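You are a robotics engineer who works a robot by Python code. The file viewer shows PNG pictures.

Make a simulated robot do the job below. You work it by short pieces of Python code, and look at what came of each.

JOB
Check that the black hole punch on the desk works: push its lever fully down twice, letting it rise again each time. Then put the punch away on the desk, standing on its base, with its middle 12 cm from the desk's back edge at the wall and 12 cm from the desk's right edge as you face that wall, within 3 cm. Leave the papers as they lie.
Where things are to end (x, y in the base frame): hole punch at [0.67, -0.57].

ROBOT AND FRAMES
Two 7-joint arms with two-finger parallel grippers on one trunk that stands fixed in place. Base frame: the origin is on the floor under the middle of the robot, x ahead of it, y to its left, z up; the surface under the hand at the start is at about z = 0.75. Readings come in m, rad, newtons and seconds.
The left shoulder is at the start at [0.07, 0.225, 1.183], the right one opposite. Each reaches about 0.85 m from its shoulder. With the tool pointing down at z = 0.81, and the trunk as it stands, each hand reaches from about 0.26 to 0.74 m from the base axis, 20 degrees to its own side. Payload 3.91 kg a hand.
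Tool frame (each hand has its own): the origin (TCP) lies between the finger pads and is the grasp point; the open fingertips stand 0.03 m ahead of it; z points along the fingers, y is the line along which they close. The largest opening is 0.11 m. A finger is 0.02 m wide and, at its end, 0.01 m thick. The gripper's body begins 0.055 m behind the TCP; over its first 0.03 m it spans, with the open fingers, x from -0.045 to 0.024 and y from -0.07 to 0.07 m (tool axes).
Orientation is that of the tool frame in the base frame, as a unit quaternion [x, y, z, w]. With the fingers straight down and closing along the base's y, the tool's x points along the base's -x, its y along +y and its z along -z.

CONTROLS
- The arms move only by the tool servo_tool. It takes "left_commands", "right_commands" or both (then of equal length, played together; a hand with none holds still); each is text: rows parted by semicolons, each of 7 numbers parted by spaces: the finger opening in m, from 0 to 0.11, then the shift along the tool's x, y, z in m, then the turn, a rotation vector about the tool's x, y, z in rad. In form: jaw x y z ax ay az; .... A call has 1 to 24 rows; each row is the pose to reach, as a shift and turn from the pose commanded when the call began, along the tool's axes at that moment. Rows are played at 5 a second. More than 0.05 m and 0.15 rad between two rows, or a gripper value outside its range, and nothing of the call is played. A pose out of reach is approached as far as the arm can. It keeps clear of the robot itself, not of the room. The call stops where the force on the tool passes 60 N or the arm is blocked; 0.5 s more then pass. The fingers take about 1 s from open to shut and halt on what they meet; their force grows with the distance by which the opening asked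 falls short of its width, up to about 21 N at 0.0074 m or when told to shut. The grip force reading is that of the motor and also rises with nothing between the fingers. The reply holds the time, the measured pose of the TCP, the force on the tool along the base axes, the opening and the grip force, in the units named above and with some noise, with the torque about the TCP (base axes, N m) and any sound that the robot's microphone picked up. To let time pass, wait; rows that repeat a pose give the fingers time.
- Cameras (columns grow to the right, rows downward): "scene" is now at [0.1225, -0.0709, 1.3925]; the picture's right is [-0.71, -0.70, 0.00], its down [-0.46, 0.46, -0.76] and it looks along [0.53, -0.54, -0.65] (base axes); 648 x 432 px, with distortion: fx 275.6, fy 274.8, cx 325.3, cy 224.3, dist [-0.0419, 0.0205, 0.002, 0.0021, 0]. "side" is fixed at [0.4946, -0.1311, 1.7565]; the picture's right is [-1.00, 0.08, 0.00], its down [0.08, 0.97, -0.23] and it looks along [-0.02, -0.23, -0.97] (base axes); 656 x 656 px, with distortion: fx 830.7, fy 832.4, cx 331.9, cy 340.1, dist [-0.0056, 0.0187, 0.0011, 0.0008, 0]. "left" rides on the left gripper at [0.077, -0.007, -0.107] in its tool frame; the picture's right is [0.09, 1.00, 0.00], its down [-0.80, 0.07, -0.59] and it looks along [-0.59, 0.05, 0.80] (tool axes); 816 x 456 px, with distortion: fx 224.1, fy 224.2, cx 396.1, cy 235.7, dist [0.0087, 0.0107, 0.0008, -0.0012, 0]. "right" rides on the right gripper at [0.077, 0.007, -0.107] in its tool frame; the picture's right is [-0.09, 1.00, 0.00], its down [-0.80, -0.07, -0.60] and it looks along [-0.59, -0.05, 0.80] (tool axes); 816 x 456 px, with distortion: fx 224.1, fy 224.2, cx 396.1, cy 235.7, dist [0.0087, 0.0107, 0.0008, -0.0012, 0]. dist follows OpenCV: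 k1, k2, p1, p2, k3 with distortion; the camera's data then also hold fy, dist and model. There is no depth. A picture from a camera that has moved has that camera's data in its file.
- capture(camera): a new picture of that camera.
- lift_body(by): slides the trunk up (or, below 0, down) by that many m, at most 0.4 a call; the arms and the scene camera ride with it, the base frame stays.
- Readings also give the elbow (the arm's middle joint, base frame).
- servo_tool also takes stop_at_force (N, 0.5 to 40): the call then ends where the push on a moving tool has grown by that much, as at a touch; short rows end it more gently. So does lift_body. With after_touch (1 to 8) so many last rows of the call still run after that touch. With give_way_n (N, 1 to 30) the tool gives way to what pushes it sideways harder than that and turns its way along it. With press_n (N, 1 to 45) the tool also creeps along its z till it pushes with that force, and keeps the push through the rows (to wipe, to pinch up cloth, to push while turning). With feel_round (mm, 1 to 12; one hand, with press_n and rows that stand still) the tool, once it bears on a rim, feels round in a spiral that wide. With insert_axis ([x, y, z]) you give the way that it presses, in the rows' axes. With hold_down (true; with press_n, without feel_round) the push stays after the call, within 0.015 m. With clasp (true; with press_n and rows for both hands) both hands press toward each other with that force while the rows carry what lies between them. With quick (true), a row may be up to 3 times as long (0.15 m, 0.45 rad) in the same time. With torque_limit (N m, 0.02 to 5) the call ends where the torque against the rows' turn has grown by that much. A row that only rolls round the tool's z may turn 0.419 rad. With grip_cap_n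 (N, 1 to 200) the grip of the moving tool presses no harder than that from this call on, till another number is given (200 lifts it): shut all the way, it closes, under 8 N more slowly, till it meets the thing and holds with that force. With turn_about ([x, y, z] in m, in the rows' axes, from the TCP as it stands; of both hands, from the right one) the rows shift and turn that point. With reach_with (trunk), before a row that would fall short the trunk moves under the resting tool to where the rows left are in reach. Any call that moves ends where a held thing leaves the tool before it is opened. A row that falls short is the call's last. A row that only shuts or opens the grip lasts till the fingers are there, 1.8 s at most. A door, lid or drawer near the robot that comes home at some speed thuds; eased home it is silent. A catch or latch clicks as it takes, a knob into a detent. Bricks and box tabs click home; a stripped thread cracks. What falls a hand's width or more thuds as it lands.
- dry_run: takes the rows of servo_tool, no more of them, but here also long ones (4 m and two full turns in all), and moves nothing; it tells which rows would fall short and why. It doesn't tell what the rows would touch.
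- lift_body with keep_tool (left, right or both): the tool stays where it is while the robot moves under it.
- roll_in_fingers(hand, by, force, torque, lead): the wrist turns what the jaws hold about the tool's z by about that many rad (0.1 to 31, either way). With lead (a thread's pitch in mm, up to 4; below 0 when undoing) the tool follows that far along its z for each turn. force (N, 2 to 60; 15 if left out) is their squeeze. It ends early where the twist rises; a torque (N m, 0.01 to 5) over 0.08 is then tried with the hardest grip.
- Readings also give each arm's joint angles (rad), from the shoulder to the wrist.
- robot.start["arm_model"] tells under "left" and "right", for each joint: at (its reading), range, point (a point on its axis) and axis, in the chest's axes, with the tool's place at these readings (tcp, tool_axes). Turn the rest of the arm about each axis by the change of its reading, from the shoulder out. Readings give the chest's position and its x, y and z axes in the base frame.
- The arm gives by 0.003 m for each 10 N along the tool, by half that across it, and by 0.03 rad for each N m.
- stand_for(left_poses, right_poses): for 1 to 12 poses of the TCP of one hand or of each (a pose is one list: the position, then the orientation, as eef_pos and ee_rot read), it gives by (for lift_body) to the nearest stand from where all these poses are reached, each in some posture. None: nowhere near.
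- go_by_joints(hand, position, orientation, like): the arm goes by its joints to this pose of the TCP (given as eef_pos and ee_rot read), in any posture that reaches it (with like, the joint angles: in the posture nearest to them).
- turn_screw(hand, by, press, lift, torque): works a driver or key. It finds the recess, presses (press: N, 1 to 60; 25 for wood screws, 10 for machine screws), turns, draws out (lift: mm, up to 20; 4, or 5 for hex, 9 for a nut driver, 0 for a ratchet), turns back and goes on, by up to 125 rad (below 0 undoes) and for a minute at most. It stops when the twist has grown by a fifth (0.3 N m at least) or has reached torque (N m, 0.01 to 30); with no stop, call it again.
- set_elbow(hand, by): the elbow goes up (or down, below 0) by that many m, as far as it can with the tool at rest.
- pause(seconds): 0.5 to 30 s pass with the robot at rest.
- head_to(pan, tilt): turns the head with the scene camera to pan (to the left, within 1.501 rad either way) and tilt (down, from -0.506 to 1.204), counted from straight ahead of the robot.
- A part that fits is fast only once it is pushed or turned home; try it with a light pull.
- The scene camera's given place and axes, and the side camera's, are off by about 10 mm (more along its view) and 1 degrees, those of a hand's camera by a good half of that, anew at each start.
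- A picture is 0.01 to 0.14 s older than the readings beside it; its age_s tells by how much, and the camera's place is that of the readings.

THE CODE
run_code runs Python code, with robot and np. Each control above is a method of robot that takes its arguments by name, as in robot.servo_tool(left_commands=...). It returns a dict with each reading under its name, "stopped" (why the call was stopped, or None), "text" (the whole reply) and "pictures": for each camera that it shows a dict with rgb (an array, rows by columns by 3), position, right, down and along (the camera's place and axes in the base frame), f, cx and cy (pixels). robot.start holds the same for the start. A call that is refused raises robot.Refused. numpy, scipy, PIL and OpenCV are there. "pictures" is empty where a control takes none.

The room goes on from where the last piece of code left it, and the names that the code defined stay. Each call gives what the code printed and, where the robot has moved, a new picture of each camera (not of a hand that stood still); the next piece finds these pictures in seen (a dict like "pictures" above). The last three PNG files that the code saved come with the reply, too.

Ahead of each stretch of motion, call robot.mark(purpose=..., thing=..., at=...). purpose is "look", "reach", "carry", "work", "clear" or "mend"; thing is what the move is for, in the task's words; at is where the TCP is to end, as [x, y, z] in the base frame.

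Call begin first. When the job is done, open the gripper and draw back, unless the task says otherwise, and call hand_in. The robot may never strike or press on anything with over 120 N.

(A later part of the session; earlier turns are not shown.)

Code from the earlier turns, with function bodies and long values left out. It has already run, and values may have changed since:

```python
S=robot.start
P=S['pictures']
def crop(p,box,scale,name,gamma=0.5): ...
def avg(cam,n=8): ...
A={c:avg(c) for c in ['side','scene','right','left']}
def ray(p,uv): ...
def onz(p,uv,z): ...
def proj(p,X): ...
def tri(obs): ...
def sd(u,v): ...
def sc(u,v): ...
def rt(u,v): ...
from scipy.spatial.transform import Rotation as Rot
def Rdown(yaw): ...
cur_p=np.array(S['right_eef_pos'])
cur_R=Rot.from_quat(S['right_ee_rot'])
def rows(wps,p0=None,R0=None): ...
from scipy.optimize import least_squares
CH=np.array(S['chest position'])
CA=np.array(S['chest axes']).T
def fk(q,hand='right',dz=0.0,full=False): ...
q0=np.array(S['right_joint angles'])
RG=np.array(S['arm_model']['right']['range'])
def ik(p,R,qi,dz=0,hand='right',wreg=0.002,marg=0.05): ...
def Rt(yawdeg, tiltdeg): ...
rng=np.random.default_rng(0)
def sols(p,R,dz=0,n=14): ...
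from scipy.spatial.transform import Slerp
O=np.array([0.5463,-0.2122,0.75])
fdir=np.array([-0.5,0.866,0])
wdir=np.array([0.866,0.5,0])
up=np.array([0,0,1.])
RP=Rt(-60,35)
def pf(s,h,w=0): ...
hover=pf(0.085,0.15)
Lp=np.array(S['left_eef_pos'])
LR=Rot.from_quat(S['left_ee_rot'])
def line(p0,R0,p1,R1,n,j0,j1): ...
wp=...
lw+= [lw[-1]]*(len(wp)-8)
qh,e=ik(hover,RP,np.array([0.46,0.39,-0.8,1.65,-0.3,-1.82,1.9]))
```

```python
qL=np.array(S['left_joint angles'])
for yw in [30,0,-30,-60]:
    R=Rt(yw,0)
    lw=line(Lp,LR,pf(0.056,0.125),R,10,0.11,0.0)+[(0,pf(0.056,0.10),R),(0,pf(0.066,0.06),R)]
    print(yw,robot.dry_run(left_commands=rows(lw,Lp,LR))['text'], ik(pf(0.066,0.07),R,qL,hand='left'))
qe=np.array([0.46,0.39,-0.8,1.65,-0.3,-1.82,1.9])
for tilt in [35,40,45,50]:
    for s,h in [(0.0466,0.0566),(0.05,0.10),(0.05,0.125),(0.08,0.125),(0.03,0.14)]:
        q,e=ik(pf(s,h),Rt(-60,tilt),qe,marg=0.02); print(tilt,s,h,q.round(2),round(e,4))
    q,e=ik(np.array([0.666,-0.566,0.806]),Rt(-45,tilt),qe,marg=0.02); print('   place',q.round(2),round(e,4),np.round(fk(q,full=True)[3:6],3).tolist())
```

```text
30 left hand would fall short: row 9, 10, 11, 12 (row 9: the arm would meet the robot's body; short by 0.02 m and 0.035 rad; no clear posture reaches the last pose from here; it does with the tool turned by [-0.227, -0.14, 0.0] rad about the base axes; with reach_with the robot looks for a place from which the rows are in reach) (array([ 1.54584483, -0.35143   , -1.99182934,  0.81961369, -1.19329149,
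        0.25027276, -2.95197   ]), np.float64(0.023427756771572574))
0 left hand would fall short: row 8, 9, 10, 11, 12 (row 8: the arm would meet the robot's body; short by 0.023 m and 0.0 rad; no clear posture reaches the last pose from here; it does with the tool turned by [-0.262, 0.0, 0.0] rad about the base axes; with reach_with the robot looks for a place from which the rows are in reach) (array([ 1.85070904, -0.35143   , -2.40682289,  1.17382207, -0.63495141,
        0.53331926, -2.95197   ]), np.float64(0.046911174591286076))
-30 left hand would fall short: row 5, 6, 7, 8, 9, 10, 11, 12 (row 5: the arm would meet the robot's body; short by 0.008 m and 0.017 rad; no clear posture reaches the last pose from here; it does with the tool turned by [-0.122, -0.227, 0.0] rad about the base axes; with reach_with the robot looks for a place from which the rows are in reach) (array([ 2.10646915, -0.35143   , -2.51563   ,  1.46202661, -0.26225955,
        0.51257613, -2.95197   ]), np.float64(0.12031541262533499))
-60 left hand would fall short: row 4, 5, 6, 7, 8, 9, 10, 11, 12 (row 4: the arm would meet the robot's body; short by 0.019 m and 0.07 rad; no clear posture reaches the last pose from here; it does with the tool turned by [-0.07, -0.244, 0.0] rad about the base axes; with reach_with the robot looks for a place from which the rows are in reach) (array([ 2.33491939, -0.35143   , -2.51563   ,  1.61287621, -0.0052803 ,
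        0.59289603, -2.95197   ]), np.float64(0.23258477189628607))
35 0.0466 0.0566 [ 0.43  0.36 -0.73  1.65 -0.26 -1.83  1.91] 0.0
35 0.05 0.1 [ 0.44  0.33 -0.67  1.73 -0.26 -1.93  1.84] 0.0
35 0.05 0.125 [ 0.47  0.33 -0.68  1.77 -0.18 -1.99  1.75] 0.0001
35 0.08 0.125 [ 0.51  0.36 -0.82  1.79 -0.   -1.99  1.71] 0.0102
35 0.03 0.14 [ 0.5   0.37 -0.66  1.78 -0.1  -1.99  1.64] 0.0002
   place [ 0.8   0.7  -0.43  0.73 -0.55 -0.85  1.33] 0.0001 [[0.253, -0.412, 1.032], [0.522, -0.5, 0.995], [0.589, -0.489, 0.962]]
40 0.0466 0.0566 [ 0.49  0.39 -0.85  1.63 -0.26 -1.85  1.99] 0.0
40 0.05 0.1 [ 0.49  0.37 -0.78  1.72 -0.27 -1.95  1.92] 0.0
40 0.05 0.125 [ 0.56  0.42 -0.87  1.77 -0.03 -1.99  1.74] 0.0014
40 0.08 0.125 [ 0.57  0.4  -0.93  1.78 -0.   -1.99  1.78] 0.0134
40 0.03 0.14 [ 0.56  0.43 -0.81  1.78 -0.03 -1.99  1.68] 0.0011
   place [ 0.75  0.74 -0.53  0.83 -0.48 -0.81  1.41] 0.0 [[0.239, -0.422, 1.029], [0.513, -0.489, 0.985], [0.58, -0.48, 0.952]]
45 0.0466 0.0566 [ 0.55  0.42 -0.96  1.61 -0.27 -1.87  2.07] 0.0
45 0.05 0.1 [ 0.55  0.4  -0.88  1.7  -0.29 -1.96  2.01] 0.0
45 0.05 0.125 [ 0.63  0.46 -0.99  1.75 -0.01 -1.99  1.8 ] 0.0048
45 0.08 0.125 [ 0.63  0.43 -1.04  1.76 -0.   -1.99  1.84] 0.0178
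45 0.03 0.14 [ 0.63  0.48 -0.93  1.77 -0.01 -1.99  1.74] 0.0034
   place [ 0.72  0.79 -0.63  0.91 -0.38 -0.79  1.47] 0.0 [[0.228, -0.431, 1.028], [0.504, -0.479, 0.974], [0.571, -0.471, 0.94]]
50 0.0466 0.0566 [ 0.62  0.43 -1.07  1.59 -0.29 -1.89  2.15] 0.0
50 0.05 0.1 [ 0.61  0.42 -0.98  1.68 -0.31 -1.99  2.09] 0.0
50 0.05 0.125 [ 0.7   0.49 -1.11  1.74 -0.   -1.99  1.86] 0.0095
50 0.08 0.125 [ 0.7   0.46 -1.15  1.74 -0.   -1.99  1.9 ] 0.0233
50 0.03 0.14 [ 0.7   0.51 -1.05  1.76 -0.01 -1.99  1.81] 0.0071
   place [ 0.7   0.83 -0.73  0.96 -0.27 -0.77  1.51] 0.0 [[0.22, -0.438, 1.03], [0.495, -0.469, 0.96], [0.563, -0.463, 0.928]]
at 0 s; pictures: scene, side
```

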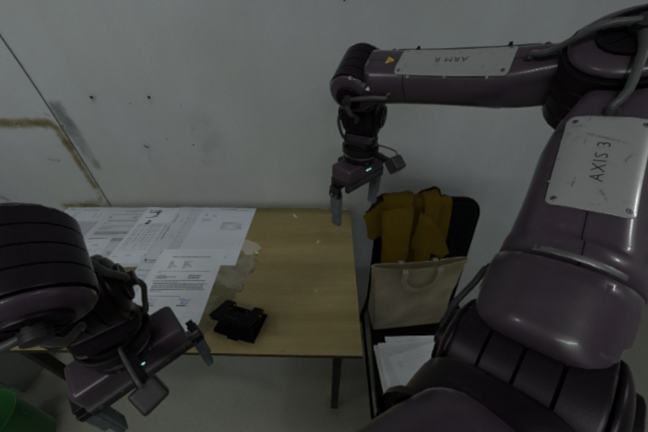

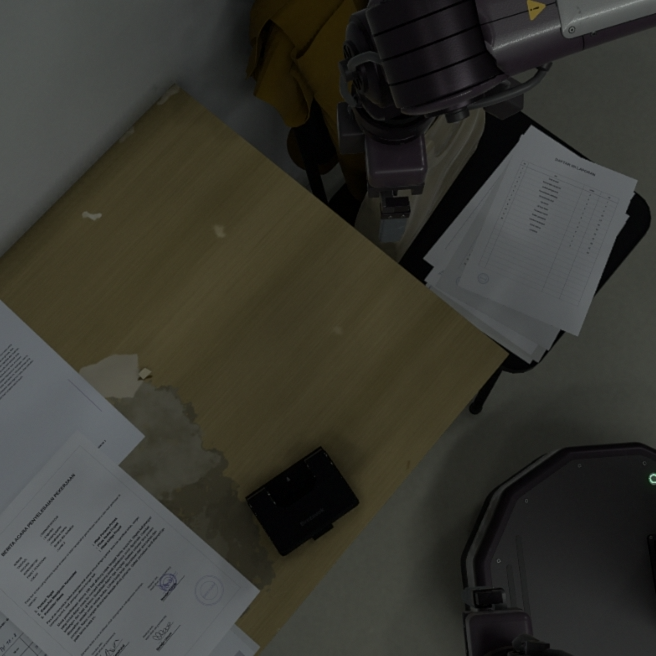

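```python
for yw in [-60,-50,-45,-40,-30]:
    for tilt in [25,35]:
        print(yw,tilt,[ (lambda r:(r[0].round(2).tolist(),round(r[1],4)))(ik(pf(s,h),Rt(yw,tilt),qe,marg=0.02)) for s,h in [(0.073,0.115),(0.083,0.065)]])
qh,e=ik(pf(0.03,0.13),Rt(-45,35),qe); print(qh,e)
wp=[]
for t in np.linspace(0,1,15)[1:]:
    p,R=fk(q0+(qh-q0)*t); wp.append((0.11*(1-t),p,R)); print(p.round(3),R.as_matrix()[:,2].round(2),R.as_matrix()[:,0].round(2))
tail=[(0,pf(0.073,0.111),Rt(-50,35)),(0,pf(0.083,0.065),Rt(-50,35)),(0.11,pf(0.06,0.10),RP),(0.11,pf(0.0466,0.0566),RP),(0.1,pf(0.04,0.09),RP),(0.1,np.array([0.665,-0.565,0.84]),Rt(-45,35)),(0.1,np.array([0.665,-0.565,0.805]),Rt(-45,35))]
wp+=tail
lw=line(Lp,LR,Lp+[0.0,0.13,0.0],LR,8,0.11,0.11); lw+= [lw[-1]]*(len(wp)-8)
print(robot.dry_run(right_commands=rows(wp),left_commands=rows(lw,Lp,LR))['text'])
print(robot.dry_run(right_commands=rows(wp))['text'])
```

```text
-60 25 [([0.39, 0.23, -0.56, 1.78, -0.13, -1.99, 1.63], np.float64(0.0001)), ([0.34, 0.22, -0.58, 1.7, -0.24, -1.88, 1.78], np.float64(0.0))]
-60 35 [([0.51, 0.36, -0.82, 1.77, -0.02, -1.99, 1.72], np.float64(0.0021)), ([0.44, 0.32, -0.79, 1.68, -0.25, -1.9, 1.95], np.float64(0.0))]
-50 25 [([0.33, 0.2, -0.47, 1.83, -0.29, -1.93, 1.56], np.float64(0.0)), ([0.3, 0.24, -0.55, 1.75, -0.31, -1.81, 1.67], np.float64(0.0))]
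-50 35 [([0.41, 0.33, -0.67, 1.83, -0.31, -1.92, 1.75], np.float64(0.0)), ([0.41, 0.37, -0.78, 1.75, -0.31, -1.81, 1.86], np.float64(0.0))]
-45 25 [([0.3, 0.2, -0.45, 1.85, -0.33, -1.9, 1.5], np.float64(0.0)), ([0.28, 0.24, -0.52, 1.77, -0.35, -1.78, 1.62], np.float64(0.0))]
-45 35 [([0.38, 0.35, -0.65, 1.87, -0.34, -1.87, 1.7], np.float64(0.0)), ([0.39, 0.39, -0.77, 1.78, -0.34, -1.77, 1.82], np.float64(0.0))]
-40 25 [([0.28, 0.19, -0.42, 1.87, -0.36, -1.86, 1.43], np.float64(0.0)), ([0.25, 0.25, -0.5, 1.79, -0.4, -1.75, 1.56], np.float64(0.0))]
-40 35 [([0.35, 0.36, -0.63, 1.9, -0.38, -1.82, 1.64], np.float64(0.0)), ([0.37, 0.41, -0.75, 1.81, -0.38, -1.72, 1.78], np.float64(0.0))]
-30 25 [([0.23, 0.17, -0.35, 1.91, -0.45, -1.8, 1.29], np.float64(0.0)), ([0.21, 0.24, -0.43, 1.83, -0.5, -1.68, 1.45], np.float64(0.0))]
-30 35 [([0.29, 0.38, -0.56, 1.95, -0.46, -1.72, 1.53], np.float64(0.0)), ([0.33, 0.46, -0.71, 1.86, -0.46, -1.61, 1.69], np.float64(0.0))]
[ 0.3710178   0.35685265 -0.52245785  1.85969107 -0.36564491 -1.83726356
  1.59444965] 1.488347491671305e-05
[ 0.435 -0.485  1.021] [ 0.11 -0.02 -0.99] [-0.99 -0.01 -0.11]
[ 0.449 -0.5    0.991] [ 0.22 -0.05 -0.97] [-0.98  0.   -0.22]
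[ 0.465 -0.508  0.962] [ 0.32 -0.08 -0.94] [-0.95  0.02 -0.32]
[ 0.481 -0.509  0.935] [ 0.41 -0.11 -0.91] [-0.91  0.04 -0.41]
[ 0.497 -0.502  0.91 ] [ 0.48 -0.15 -0.87] [-0.87  0.08 -0.49]
[ 0.512 -0.489  0.888] [ 0.54 -0.19 -0.82] [-0.82  0.12 -0.56]
[ 0.527 -0.469  0.871] [ 0.57 -0.23 -0.78] [-0.77  0.17 -0.62]
[ 0.539 -0.442  0.857] [ 0.6  -0.28 -0.75] [-0.72  0.23 -0.65]
[ 0.549 -0.41   0.848] [ 0.6  -0.32 -0.73] [-0.68  0.29 -0.68]
[ 0.555 -0.373  0.843] [ 0.58 -0.36 -0.73] [-0.64  0.35 -0.69]
[ 0.556 -0.331  0.844] [ 0.56 -0.39 -0.73] [-0.61  0.41 -0.68]
[ 0.554 -0.285  0.85 ] [ 0.52 -0.41 -0.75] [-0.59  0.47 -0.66]
[ 0.545 -0.236  0.862] [ 0.46 -0.41 -0.78] [-0.58  0.53 -0.62]
[ 0.531 -0.186  0.88 ] [ 0.41 -0.41 -0.82] [-0.58  0.58 -0.57]
right hand would fall short: row 11, 12, 13, 14, 15, 16, 17, 18, 19, 20, 21 (row 11: joint 1, 7 at its end (1 is at the shoulder); short by 0.032 m and 0.07 rad; another posture of the arm reaches the last pose; with reach_with the robot looks for a place from which the rows are in reach)
right hand would fall short: row 11, 12, 13, 14, 15, 16, 17, 18, 19, 20, 21 (row 11: joint 1, 7 at its end (1 is at the shoulder); short by 0.032 m and 0.07 rad; another posture of the arm reaches the last pose; with reach_with the robot looks for a place from which the rows are in reach)
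at 0 s; pictures: scene, side
```

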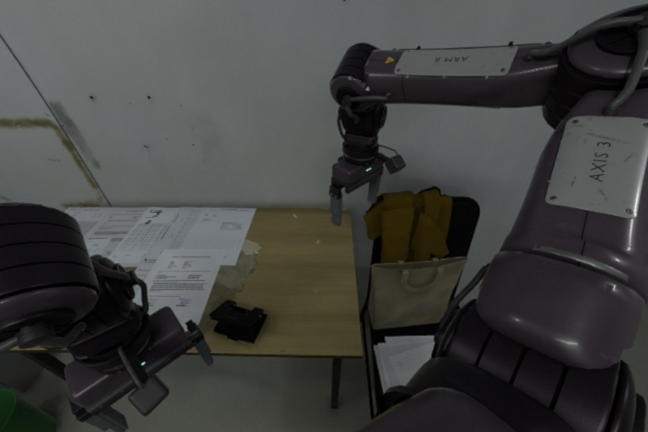

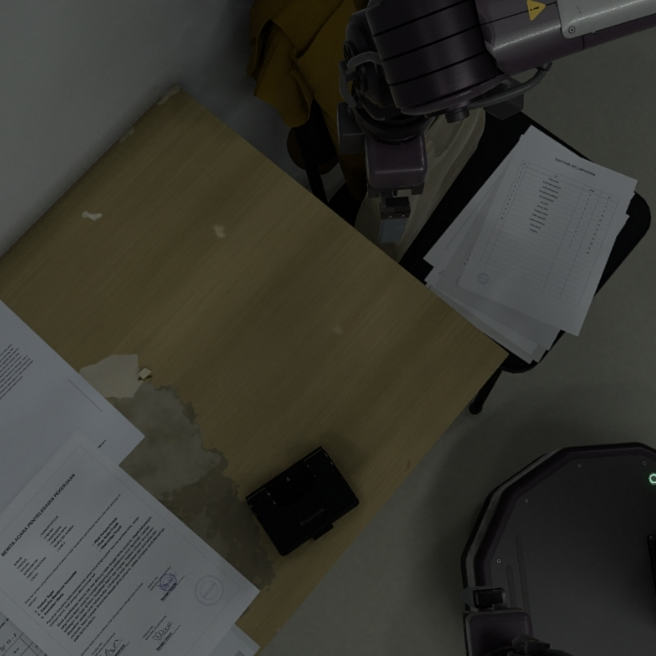

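```python
p1=np.array([0.53,-0.27,0.90]); R1=Rt(-38,28)
q1,e=ik(p1,R1,np.array([0.35,0.45,-0.55,1.85,-0.35,-1.8,1.5])); print(q1.round(2),e,np.round(fk(q1,full=True)[3:],3))
zs=[fk(q0+(q1-q0)*t)[0] for t in np.linspace(0,1,11)]; print(np.round(zs,3))
def show(r):
    print({k:r[k] for k in ['stopped','time','right_eef_pos','right_ee_rot','right_ft_force','right_ft_torque','right_width','right_gripper_force','right_joint angles','right_elbow','left_eef_pos','chest position'] if k in r})
assert e<0.001
robot.mark(purpose='reach',thing='hole punch lever',at=p1.tolist())
r=robot.go_by_joints(hand='right',position=p1.tolist(),orientation=R1.as_quat().tolist(),like=q1.tolist())
print(r['text'])
```

```text
[ 0.22  0.23 -0.08  1.94 -0.38 -1.79  1.09] 2.3202227809785073e-05 [[ 0.154 -0.292  0.902]
 [ 0.402 -0.253  1.037]
 [ 0.46  -0.215  1.068]
 [ 0.48  -0.231  1.019]
 [ 0.53  -0.27   0.9  ]]
[[ 0.422 -0.461  1.05 ]
 [ 0.447 -0.48   1.013]
 [ 0.475 -0.488  0.981]
 [ 0.503 -0.487  0.955]
 [ 0.528 -0.478  0.936]
 [ 0.548 -0.463  0.922]
 [ 0.56  -0.441  0.912]
 [ 0.565 -0.413  0.903]
 [ 0.561 -0.375  0.897]
 [ 0.549 -0.328  0.895]
 [ 0.53  -0.27   0.9  ]]
time: 4.8
left_eef_pos: [0.3763, -0.0071, 0.9984]
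left_ee_rot: [0.0, 1.0, 0.0, -0.001]
left_ft_force: [-0.4, 0.2, -0.1]
left_ft_torque: [0.04, 0.02, 0.03]
left_width: 0.11
left_gripper_force: 0.0
left_joint angles: [2.087, 0.232, -1.806, 1.95, -1.279, 0.424, -2.993]
left_elbow: [0.3293, 0.2754, 1.3257]
right_eef_pos: [0.531, -0.2696, 0.8997]
right_ee_rot: [0.315, 0.917, -0.081, 0.229]
right_ft_force: [-0.1, -0.4, 1.2]
right_ft_torque: [-0.01, -0.01, 0.0]
right_width: 0.11
right_gripper_force: 0.0
right_joint angles: [0.213, 0.246, -0.094, 1.958, -0.332, -1.796, 1.065]
right_elbow: [0.1489, -0.2963, 0.9007]
trunk travel left (down, up): [-0.678, 0.262]
chest position: [0.0054, -0.0017, 1.1824]
chest axes: [[1.0, 0.0, -0.0037], [0.0, 1.0, 0.0008], [0.0037, -0.0008, 1.0]]
head pan, tilt: [-0.791, 0.71]
at 5 s; pictures: scene, right, side
```

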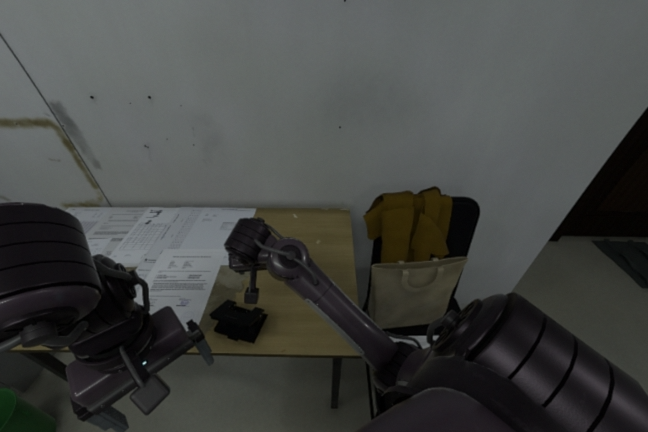

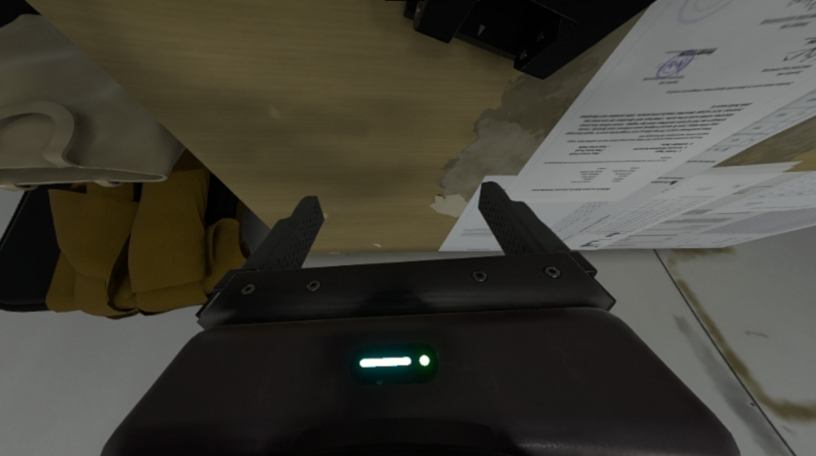

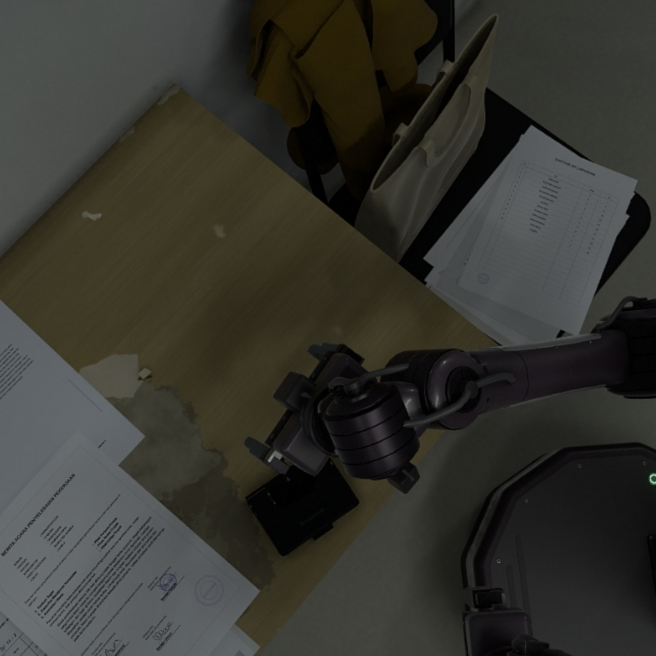

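```python
B1=avg('right',6); Bs=avg('side',4); Bc=avg('scene',4)
cur_p=p1.copy(); cur_R=R1
RPR=Rt(-52,25)
def tcp_from_edge(s,h,R=RPR,w=0): # lower edge of the finger tips
    return pf(s,h,w)-R.apply([0.008,0,0.03])
hov=tcp_from_edge(0.064,0.09); print(hov)
wp=line(cur_p,cur_R,hov,RPR,7,0.11,0.0)+[(0,tcp_from_edge(0.074,0.035),RPR),(0,hov,RPR),(0.11,pf(0.06,0.10),RP),(0.11,pf(0.0466,0.0566),RP),(0.1,pf(0.04,0.09),RP)]
wp+=line(pf(0.04,0.09),RP,np.array([0.665,-0.565,0.84]),Rt(-45,35),5,0.1,0.1)+[(0.1,np.array([0.665,-0.565,0.805]),Rt(-45,35))]
lw=line(Lp,LR,Lp+[0.0,0.10,0.0],LR,6,0.11,0.11); lw+= [lw[-1]]*(len(wp)-6)
print(robot.dry_run(right_commands=rows(wp),left_commands=rows(lw,Lp,LR))['text'])
print(robot.dry_run(right_commands=rows(wp))['text'])
crop(B1,(390,0,670,100),4,'a.png',0.4)
print(proj(B1,[pf(0,0.008,0.0534),pf(0,0.008,-0.0534),[0.5415,-0.2025,0.7619],pf(0.0075,0.04,0.051),pf(0.0075,0.04,-0.051)]))
print(proj(B1,[np.array(r['right_eef_pos'])+cur_R.apply([x,y,0.03]) for x in (0.01,-0.01) for y in (-0.055,0.055)]))
print(proj(Bs,[np.array(r['right_eef_pos'])+cur_R.apply([x,y,0.03]) for x in (0.01,-0.01) for y in (-0.055,0.055)]))
crop(B1,(230,160,600,290),3,'b.png',0.6)
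crop(Bs,(230,330,400,500),6,'c.png',0.5)
```

```text
[ 0.51095814 -0.15249861  0.87057018]
every row is in reach
every row is in reach
[[517.11592712  67.28513531]
 [391.85931484  17.45920925]
 [470.48748625  30.2030227 ]
 [534.10416139  81.05136317]
 [400.95815989  30.21306485]]
[[315.91873073 200.96892716]
 [478.98933534 188.67853636]
 [323.99508566 225.16816467]
 [475.18698036 214.64293467]]
[[312.5174025  364.50385396]
 [255.08095347 449.02254839]
 [298.77446413 353.90206581]
 [240.5594349  438.82133049]]
at 5 s; pictures: scene, side, a.png, b.png, c.png
```

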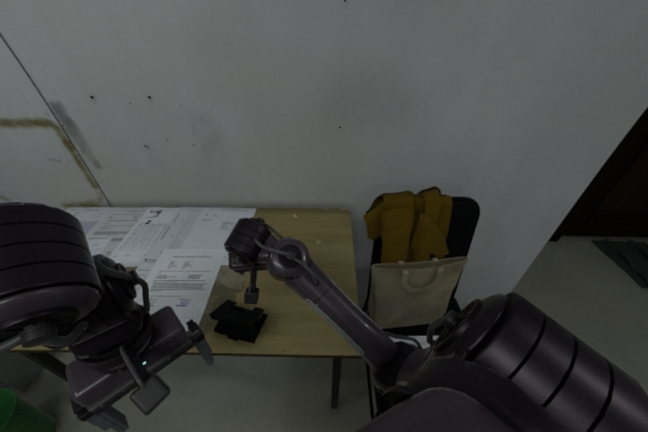

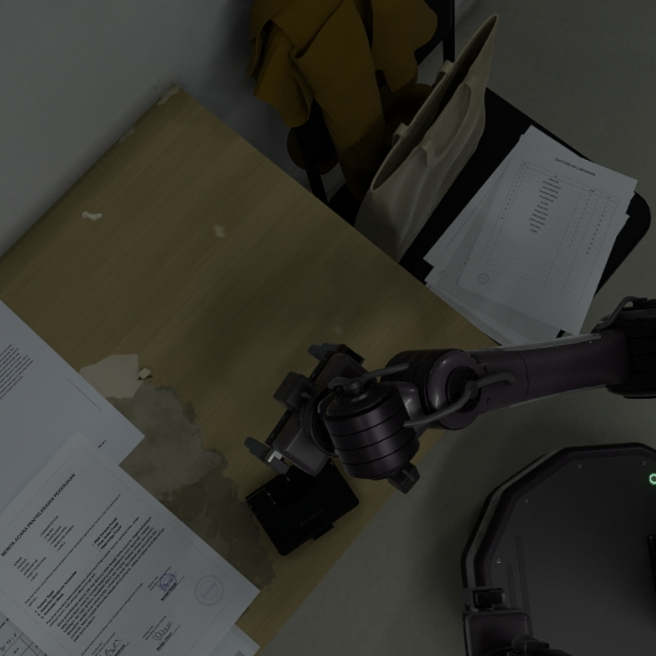

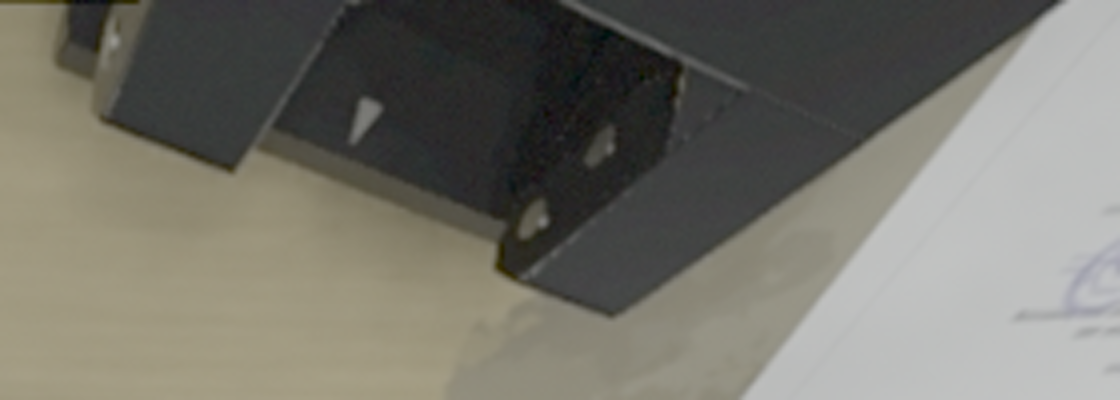

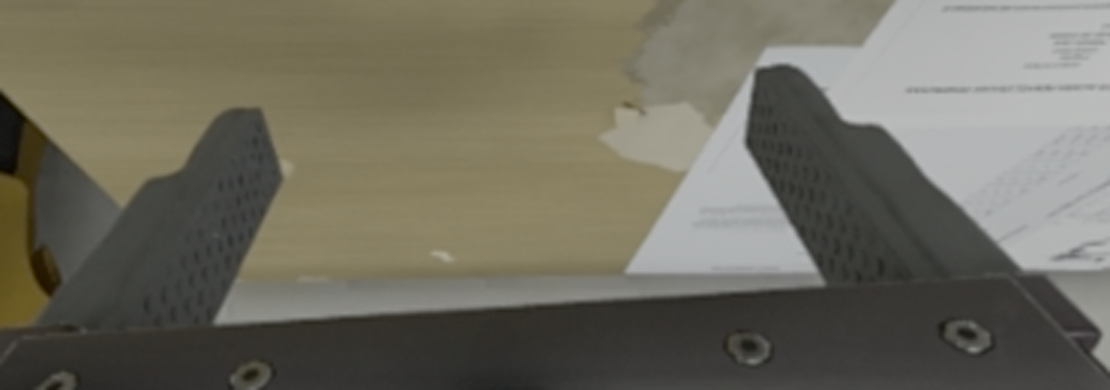

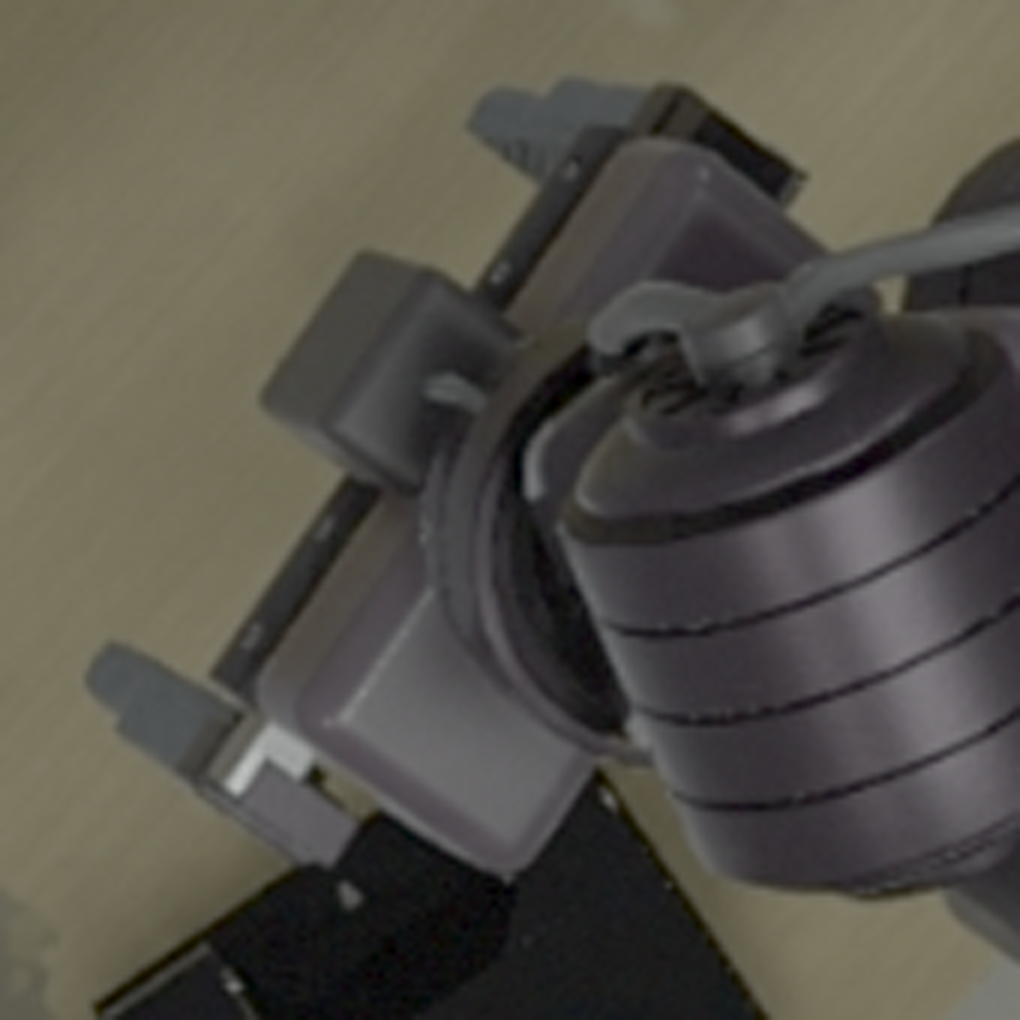

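```python
r1=r
O=np.array([0.5553,-0.2102,0.75])
hov=tcp_from_edge(0.062,0.092); print(hov)
def ease(p0,R0,p1,R1,n,j0,j1):
    sl=Slerp([0,1],Rot.concatenate([R0,R1])); ts=np.linspace(0,1,n+1)[1:]; es=ts*ts*(3-2*ts)
    return [(j0+(j1-j0)*min(1,t*1.5),p0+(p1-p0)*e,sl(min(1,e))) for t,e in zip(ts,es)]
wp=ease(cur_p,cur_R,hov,RPR,8,0.11,0.0)
lw=ease(Lp,LR,Lp+[0.0,0.10,0.0],LR,6,0.11,0.11); lw+=[lw[-1]]*2
robot.mark(purpose='reach',thing='hole punch lever',at=hov.tolist())
r=robot.servo_tool(right_commands=rows(wp),left_commands=rows(lw,Lp,LR)); show(r)
cur_p=hov.copy(); cur_R=RPR; r2=r
B2=avg('right',6)
crop(B2,(200,0,620,260),3,'a.png',0.45)
```

```text
[ 0.52095814 -0.15223061  0.87257018]
{'stopped': None, 'time': 7.6, 'right_eef_pos': [0.5229, -0.1518, 0.8737], 'right_ee_rot': [0.43, 0.877, -0.096, 0.193], 'right_ft_force': [-0.9, 0.9, -0.1], 'right_ft_torque': [0.0, -0.01, 0.01], 'right_width': 0.0, 'right_gripper_force': 14.5, 'right_joint angles': [0.375, 0.209, -0.494, 1.799, -0.201, -1.95, 1.522], 'right_elbow': [0.1918, -0.2783, 0.914], 'left_eef_pos': [0.3757, 0.0918, 0.9974], 'chest position': [0.0048, 0.0002, 1.1827]}
at 8 s; pictures: scene, right, left, side, a.png
```

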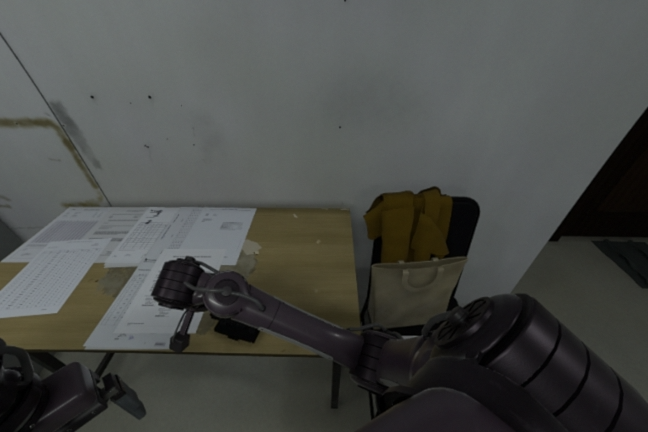

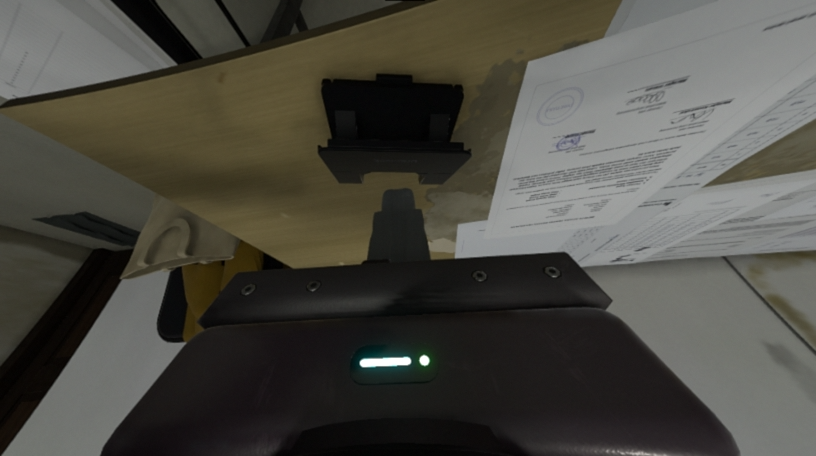

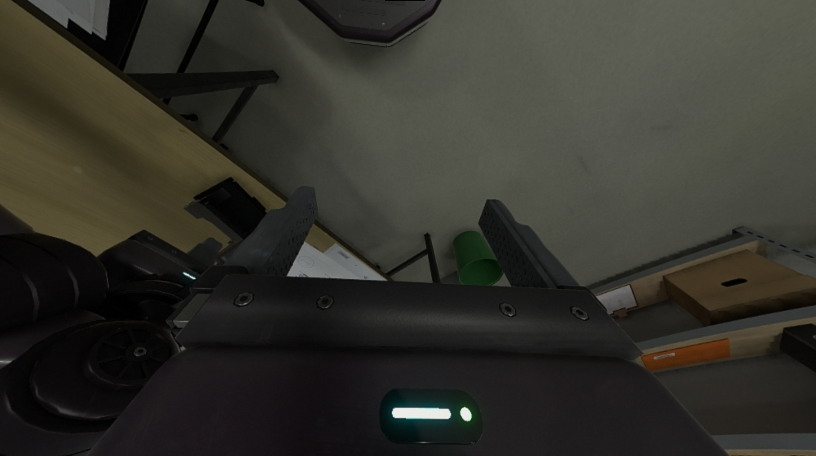

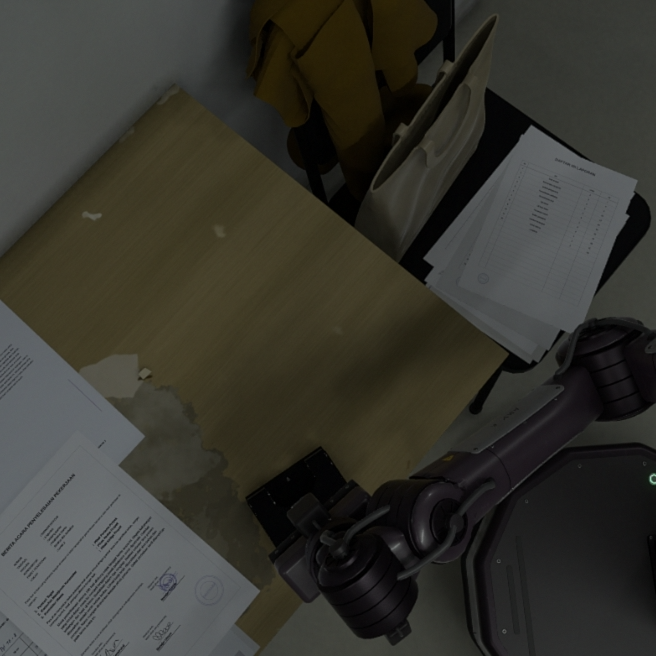

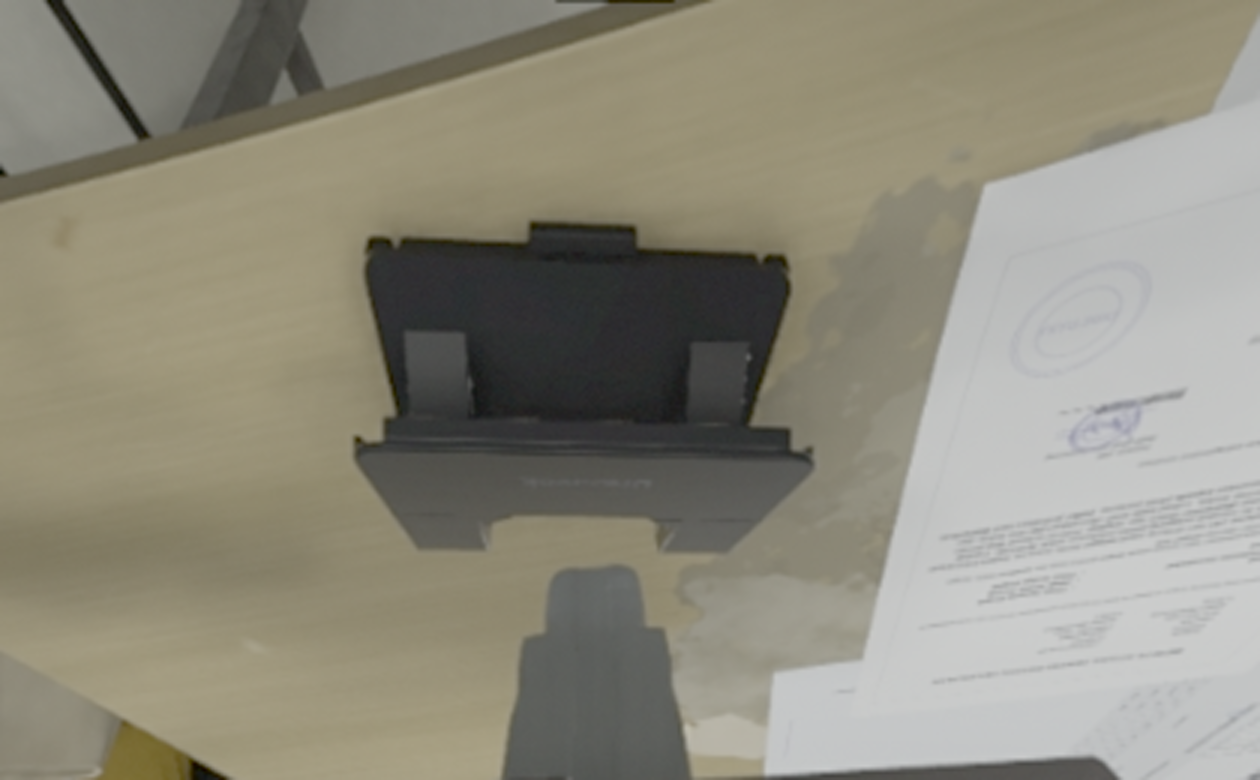

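```python
def b1(u,v): return (B1,(390+(u+.5)/4-.5,(v+.5)/4-.5))
def b2(u,v): return (B2,(200+(u+.5)/3-.5,(v+.5)/3-.5))
def bf(u,v): return (B1,(230+(u+.5)/3-.5,160+(v+.5)/3-.5))
def bs(u,v): return (Bs,(230+(u+.5)/6-.5,330+(v+.5)/6-.5))
for p,c in [(A['side'],'side'),(Bs,'side'),(A['scene'],'scene'),(A['right'],'right'),(B1,'right'),(B2,'right')]: p['cam']=c
def adj(p,e):
    M=np.array([p['right'],p['down'],p['along']]).T
    q=dict(p); q['position']=np.array(p['position'])+M@e[:3]; M2=M@Rot.from_rotvec(e[3:]).as_matrix()
    q['right'],q['down'],q['along']=M2.T; return q
shape0={'logo':[0.064,0.07,0],'bb':[0,0.006,0.0534],'lb':[0.0075,0.04,0.051],'lbi':[0.0075,0.04,0.028],'lf':[0.076,0.075,0.051],'mark':[0.011,0.011,0],'piv':[0.013,0.037,0.052],'pin':[0.028,0.038,0.052],'tab':[0.088,0.003,0.013],'bf':[0.08,0.002,0.052],'cut':[0.035,0.054,0.051]}
obs=[('logo',0,[sd(492,522),sc(360,322),rt(705,490),b2(588,483)]),
('bb',-1,[sd(545,100),sc(722,298),rt(125,345),b1(57,66)]),('bb',1,[sd(97,408),rt(250,690)]),
('lb',1,[sd(108,428),sc(325,152),rt(355,735),b1(612,316),b2(727,552)]),('lb',-1,[sd(555,122),sc(685,250),b1(105,120),b2(418,548)]),
('lbi',1,[b1(520,280),b2(662,551),sd(213,358)]),('lbi',-1,[b1(233,171),b2(485,549),sd(450,193)]),
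('lf',1,[sd(303,742),sc(150,303),b2(812,462)]),('lf',-1,[sd(774,430),b2(356,455)]),
('mark',0,[sd(348,295),sc(513,265),rt(253,518),b1(366,115)]),
('piv',-1,[sd(575,150),rt(262,362),b1(111,40)]),('pin',-1,[sd(610,202),rt(335,337),sc(652,308)]),
('tab',1,[sd(508,660),b2(635,228)]),('tab',-1,[sd(620,580),b2(531,223)]),
('bf',-1,[sc(585,578),rt(530,120),b2(369,238)]),('bf',1,[sc(198,460),b2(786,257)]),
('cut',1,[b1(865,138),b2(757,521)]),('cut',-1,[b2(396,514)])]
free=[('paper',[0.593,-0.076,0.751],[(A['side'],(259,591)),(A['right'],(606,204)),b2(985,184)]),
('spot3',[0.478,-0.38,0.75],[(A['side'],(338,329)),(A['right'],(445,152)),b2(252,646),(B1,(274,112))]),
('spot1',[0.617,-0.522,0.75],[(A['side'],(220,231)),(A['scene'],(318,241)),(A['right'],(377,225))]),
('spot2',[0.78,-0.556,0.75],[(A['side'],(92,216)),(A['scene'],(295,215)),bf(443,256)])]
# tool pose from the camera's own data
Mt=Rot.from_quat(S['right_ee_rot']).inv().as_matrix()@np.array([P['right'][k] for k in ('right','down','along')]).T
ct=Rot.from_quat(S['right_ee_rot']).inv().apply(P['right']['position']-np.array(S['right_eef_pos']))
def toolpose(p):
    M=np.array([p['right'],p['down'],p['along']]).T; R=Rot.from_matrix(M@Mt.T); return np.array(p['position'])-R.apply(ct),R
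t1=toolpose(B1); t2=toolpose(B2); print(ct,t1[0],t2[0])
def tp(t,v): return t[0]+t[1].apply(v)
known=[(tp(t1,[0.01,-0.055,0.03]),bf(260,108),1),(tp(t1,[0.01,0.055,0.03]),bf(756,68),1),(tp(t1,[-0.01,-0.055,0.03]),bf(283,175),1),(tp(t1,[-0.01,0.055,0.03]),bf(746,142),1),(tp(t2,[0.01,0,0.03]),b2(594,567),1),
(tp(t1,[-0.01,-0.055,0.03]),bs(467,126),1.2),(tp(t1,[-0.01,0.055,0.03]),bs(113,641),1.2)]
names=list(shape0)
def unpack(x):
    E={'right':x[0:6],'side':x[6:12],'scene':x[12:18]}; o=x[18:21]; yw=x[21]
    sh={n:x[22+3*i:25+3*i] for i,n in enumerate(names)}; fr=x[22+3*len(names):].reshape(-1,2); return E,o,yw,sh,fr
def res(x):
    E,o,yw,sh,fr=unpack(x); wd=np.array([np.cos(yw),np.sin(yw),0]); fd=np.array([-wd[1],wd[0],0]); out=[]
    for n,sg,ol in obs:
        s,h,w=sh[n]; X=o+s*fd+h*up+sg*w*wd
        for p,uv in ol: out+=list((proj(adj(p,E[p['cam']]),X)[0]-uv)/0.8)
    for (n,_,ol),xy in zip(free,fr):
        for p,uv in ol: out+=list((proj(adj(p,E[p['cam']]),np.r_[xy,o[2]])[0]-uv)/1.2)
    for X,(p,uv),sg in known: out+=list((proj(adj(p,E[p['cam']]),X)[0]-uv)/sg/0.7)
    for c,k in [('right',0.6),('side',1),('scene',1)]: out+=list(E[c]/(k*np.array([.007,.007,.012,.012,.012,.012])))
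    for n in names: out+=list((sh[n]-shape0[n])/0.02)
    out.append(sh['bb'][0]/1e-4)
    return np.array(out)
x0=np.r_[np.zeros(18),O,np.radians(30),np.ravel([shape0[n] for n in names]),np.ravel([f[1][:2] for f in free])]
fit=least_squares(res,x0,loss='soft_l1',x_scale=0.01); E,o,yw,sh,fr=unpack(fit.x)
print(np.sqrt(np.mean(fit.fun**2)),o.round(4),np.degrees(yw)); print({k:v.round(4) for k,v in E.items()})
for n in names: print(n,sh[n].round(4))
sdc=adj(A['side'],E['side'])
c0=onz(sdc,(178,84),o[2]); c1=onz(sdc,(508,353),o[2]); c2=onz(sdc,(0,258),o[2])
e1=(c1-c0)/np.linalg.norm(c1-c0); e2=(c2-c0)/np.linalg.norm(c2-c0); print(c0,c1,e1,e2,c0+0.12*(e1+e2))
```

```text
[ 0.07651622  0.00703244 -0.10801992] [ 0.53013569 -0.26955325  0.89872559] [ 0.5214499  -0.15148047  0.87087667]
0.8434467043114864 [ 0.5555 -0.2108  0.748 ] 30.19437673621786
{'right': array([-0.0011,  0.0019,  0.0012, -0.0068, -0.0023, -0.0058]), 'side': array([-0.0002,  0.0021,  0.0008, -0.0005, -0.0089, -0.005 ]), 'scene': array([ 0.0012, -0.0045, -0.0081,  0.0062, -0.0117, -0.0142])}
logo [ 0.066   0.0674 -0.    ]
bb [-0.      0.0028  0.054 ]
lb [0.0079 0.0366 0.0513]
lbi [0.0082 0.0373 0.0288]
lf [0.0788 0.0735 0.0495]
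mark [ 0.0114  0.0091 -0.    ]
piv [0.0147 0.0316 0.0523]
pin [0.0269 0.0357 0.0519]
tab [ 0.0864 -0.0028  0.0135]
bf [0.0828 0.0009 0.0542]
cut [0.0418 0.0549 0.0503]
[ 0.6672716  -0.73716121  0.74796516] [ 0.26893459 -0.33612426  0.74796516] [-0.70471447  0.70949103  0.        ] [0.71500418 0.69912018 0.        ] [ 0.66850637 -0.56812786  0.74796516]
at 8 s; pictures: none, as the robot has not moved
```

```python
O=o.copy(); wdir=np.array([np.cos(yw),np.sin(yw),0]); fdir=np.array([-wdir[1],wdir[0],0])
hs,hh=0.0147,0.0316; cs,chh=0.063,0.066
rad=np.hypot(cs-hs,chh-hh); a0=np.arctan2(chh-hh,cs-hs)
def arc(deg):
    a=a0-np.radians(deg); return tcp_from_edge(hs+rad*np.cos(a),hh+rad*np.sin(a))
wp=line(cur_p,cur_R,arc(0),RPR,5,0,0)+[(0,arc(d),RPR) for d in np.linspace(0,18,5)[1:]]
robot.mark(purpose='work',thing='hole punch lever',at=arc(28).tolist())
r=robot.servo_tool(right_commands=rows(wp),stop_at_force=30); show(r); print(arc(18))
if r['stopped'] is None: cur_p=arc(18)
crop(avg('right',3),(280,30,520,230),5,'a.png',0.45)
```

```text
{'stopped': None, 'time': 10.0, 'right_eef_pos': [0.5171, -0.1463, 0.8298], 'right_ee_rot': [0.429, 0.877, -0.095, 0.195], 'right_ft_force': [0.5, -0.7, 5.0], 'right_ft_torque': [-0.05, -0.09, 0.03], 'right_width': 0.0, 'right_gripper_force': 14.7, 'right_joint angles': [0.34, 0.25, -0.564, 1.751, -0.182, -1.85, 1.588], 'right_elbow': [0.1842, -0.2888, 0.9113], 'left_eef_pos': [0.3755, 0.0919, 0.9976], 'chest position': [0.0045, 0.0001, 1.1828]}
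[ 0.51627413 -0.14489826  0.82792616]
at 10 s; pictures: scene, right, side, a.png
```

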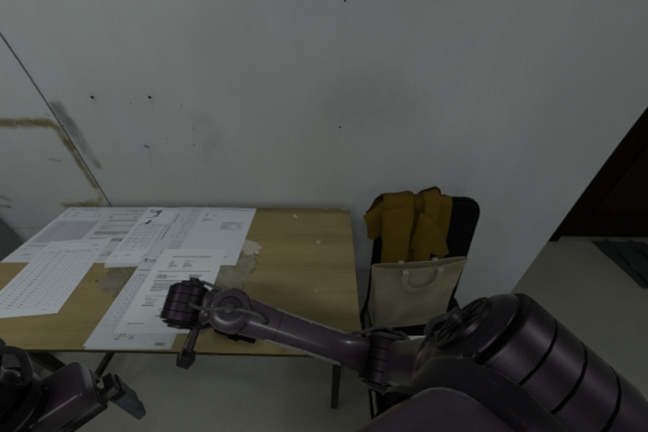

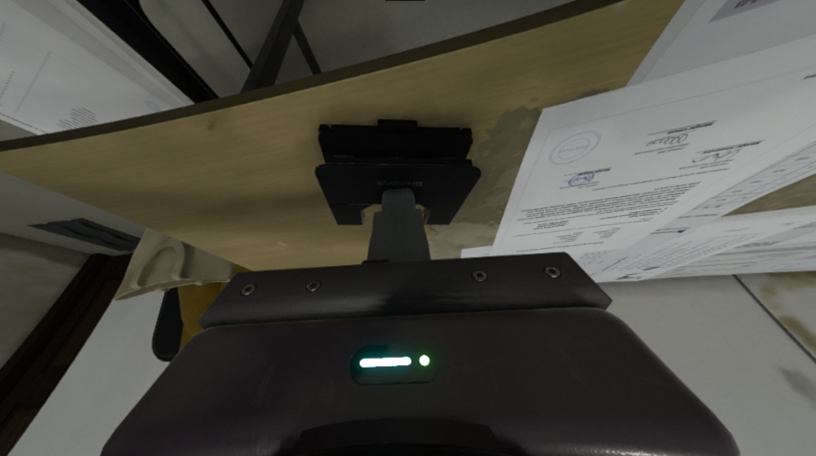

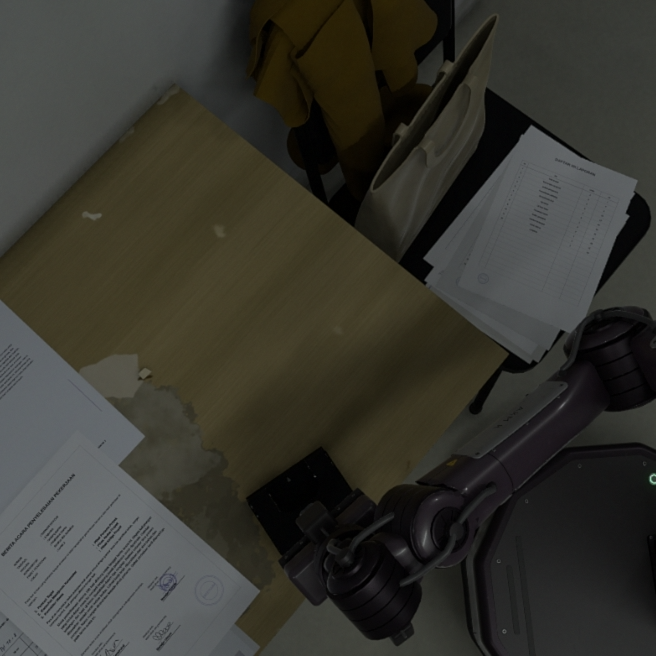

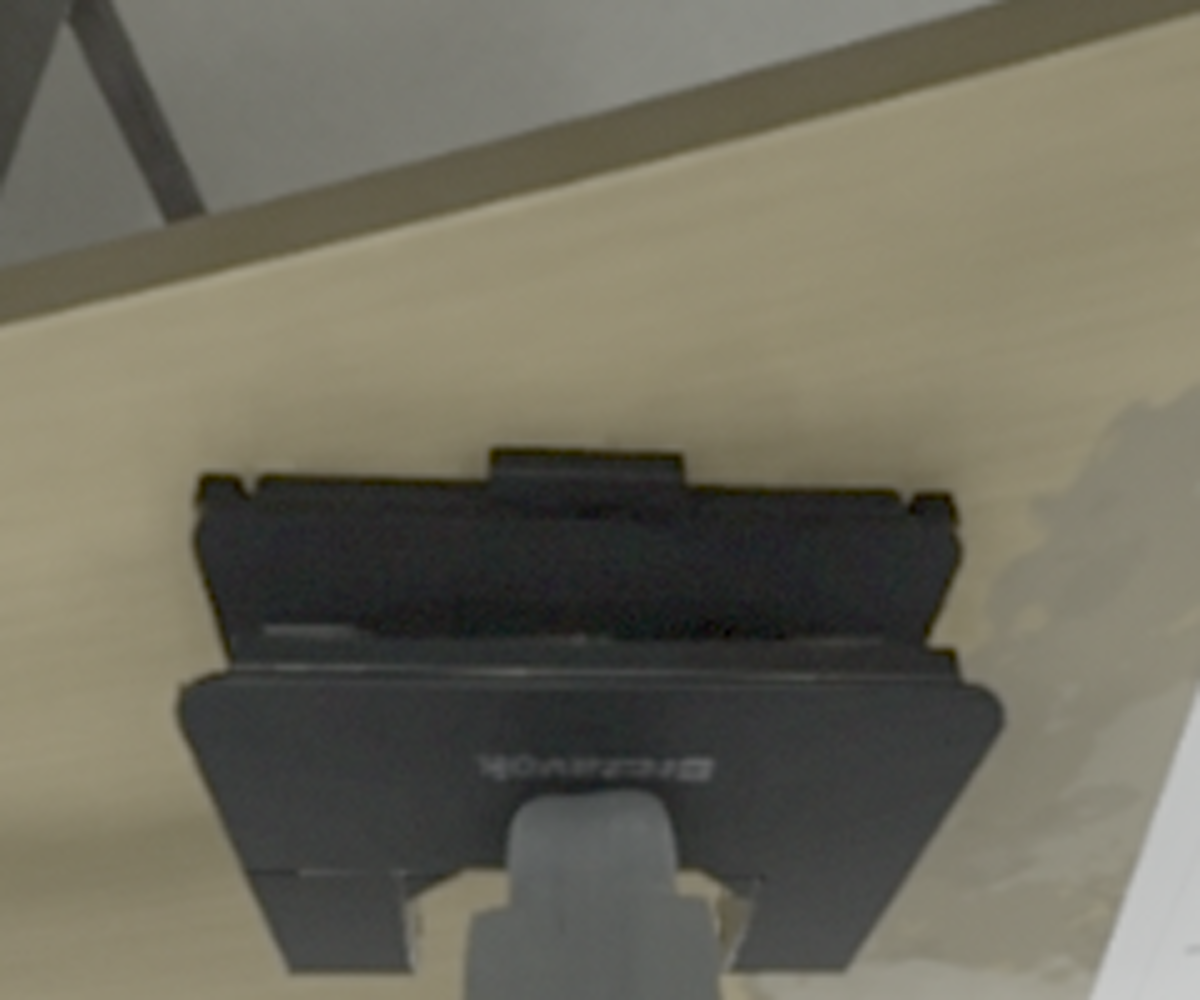

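```python
ds=np.arange(20.2,43,2.2)
wp=[(0,arc(d),RPR) for d in ds]
r=robot.servo_tool(right_commands=rows(wp),stop_at_force=15); print(r['text']); r3=r
B3=avg('right',3); B3['cam']='right'
crop(B3,(280,60,520,260),5,'a.png',0.45)
```

```text
time: 12.6
left_eef_pos: [0.3753, 0.0921, 0.9979]
left_ee_rot: [-0.001, 1.0, 0.0, -0.001]
left_ft_force: [0.3, 0.7, -0.1]
left_ft_torque: [0.0, 0.01, -0.02]
left_width: 0.11
left_gripper_force: 0.0
left_joint angles: [2.543, 0.368, -2.313, 2.204, -0.813, 0.553, -3.004]
left_elbow: [0.2398, 0.321, 1.4085]
right_eef_pos: [0.5155, -0.1428, 0.8208]
right_ee_rot: [0.431, 0.875, -0.097, 0.199]
right_ft_force: [-0.1, -1.6, 6.4]
right_ft_torque: [-0.05, -0.03, 0.03]
right_width: 0.0
right_gripper_force: 14.7
right_joint angles: [0.344, 0.258, -0.592, 1.73, -0.173, -1.829, 1.607]
right_elbow: [0.1818, -0.2894, 0.9117]
right joints allow a turn about the tool's z of: [2.269, -1.222]
trunk travel left (down, up): [-0.678, 0.262]
chest position: [0.0042, 0.0004, 1.1818]
chest axes: [[1.0, 0.0002, -0.0028], [-0.0002, 1.0, 0.0], [0.0028, 0.0, 1.0]]
head pan, tilt: [-0.791, 0.71]
heard: thud
stopped in row 10 (right hand): the force on the tool changed by as much as was asked; the commanded pose now lies on the row's line, as far along as the tool got
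at 13 s; pictures: scene, right, side, a.png
```

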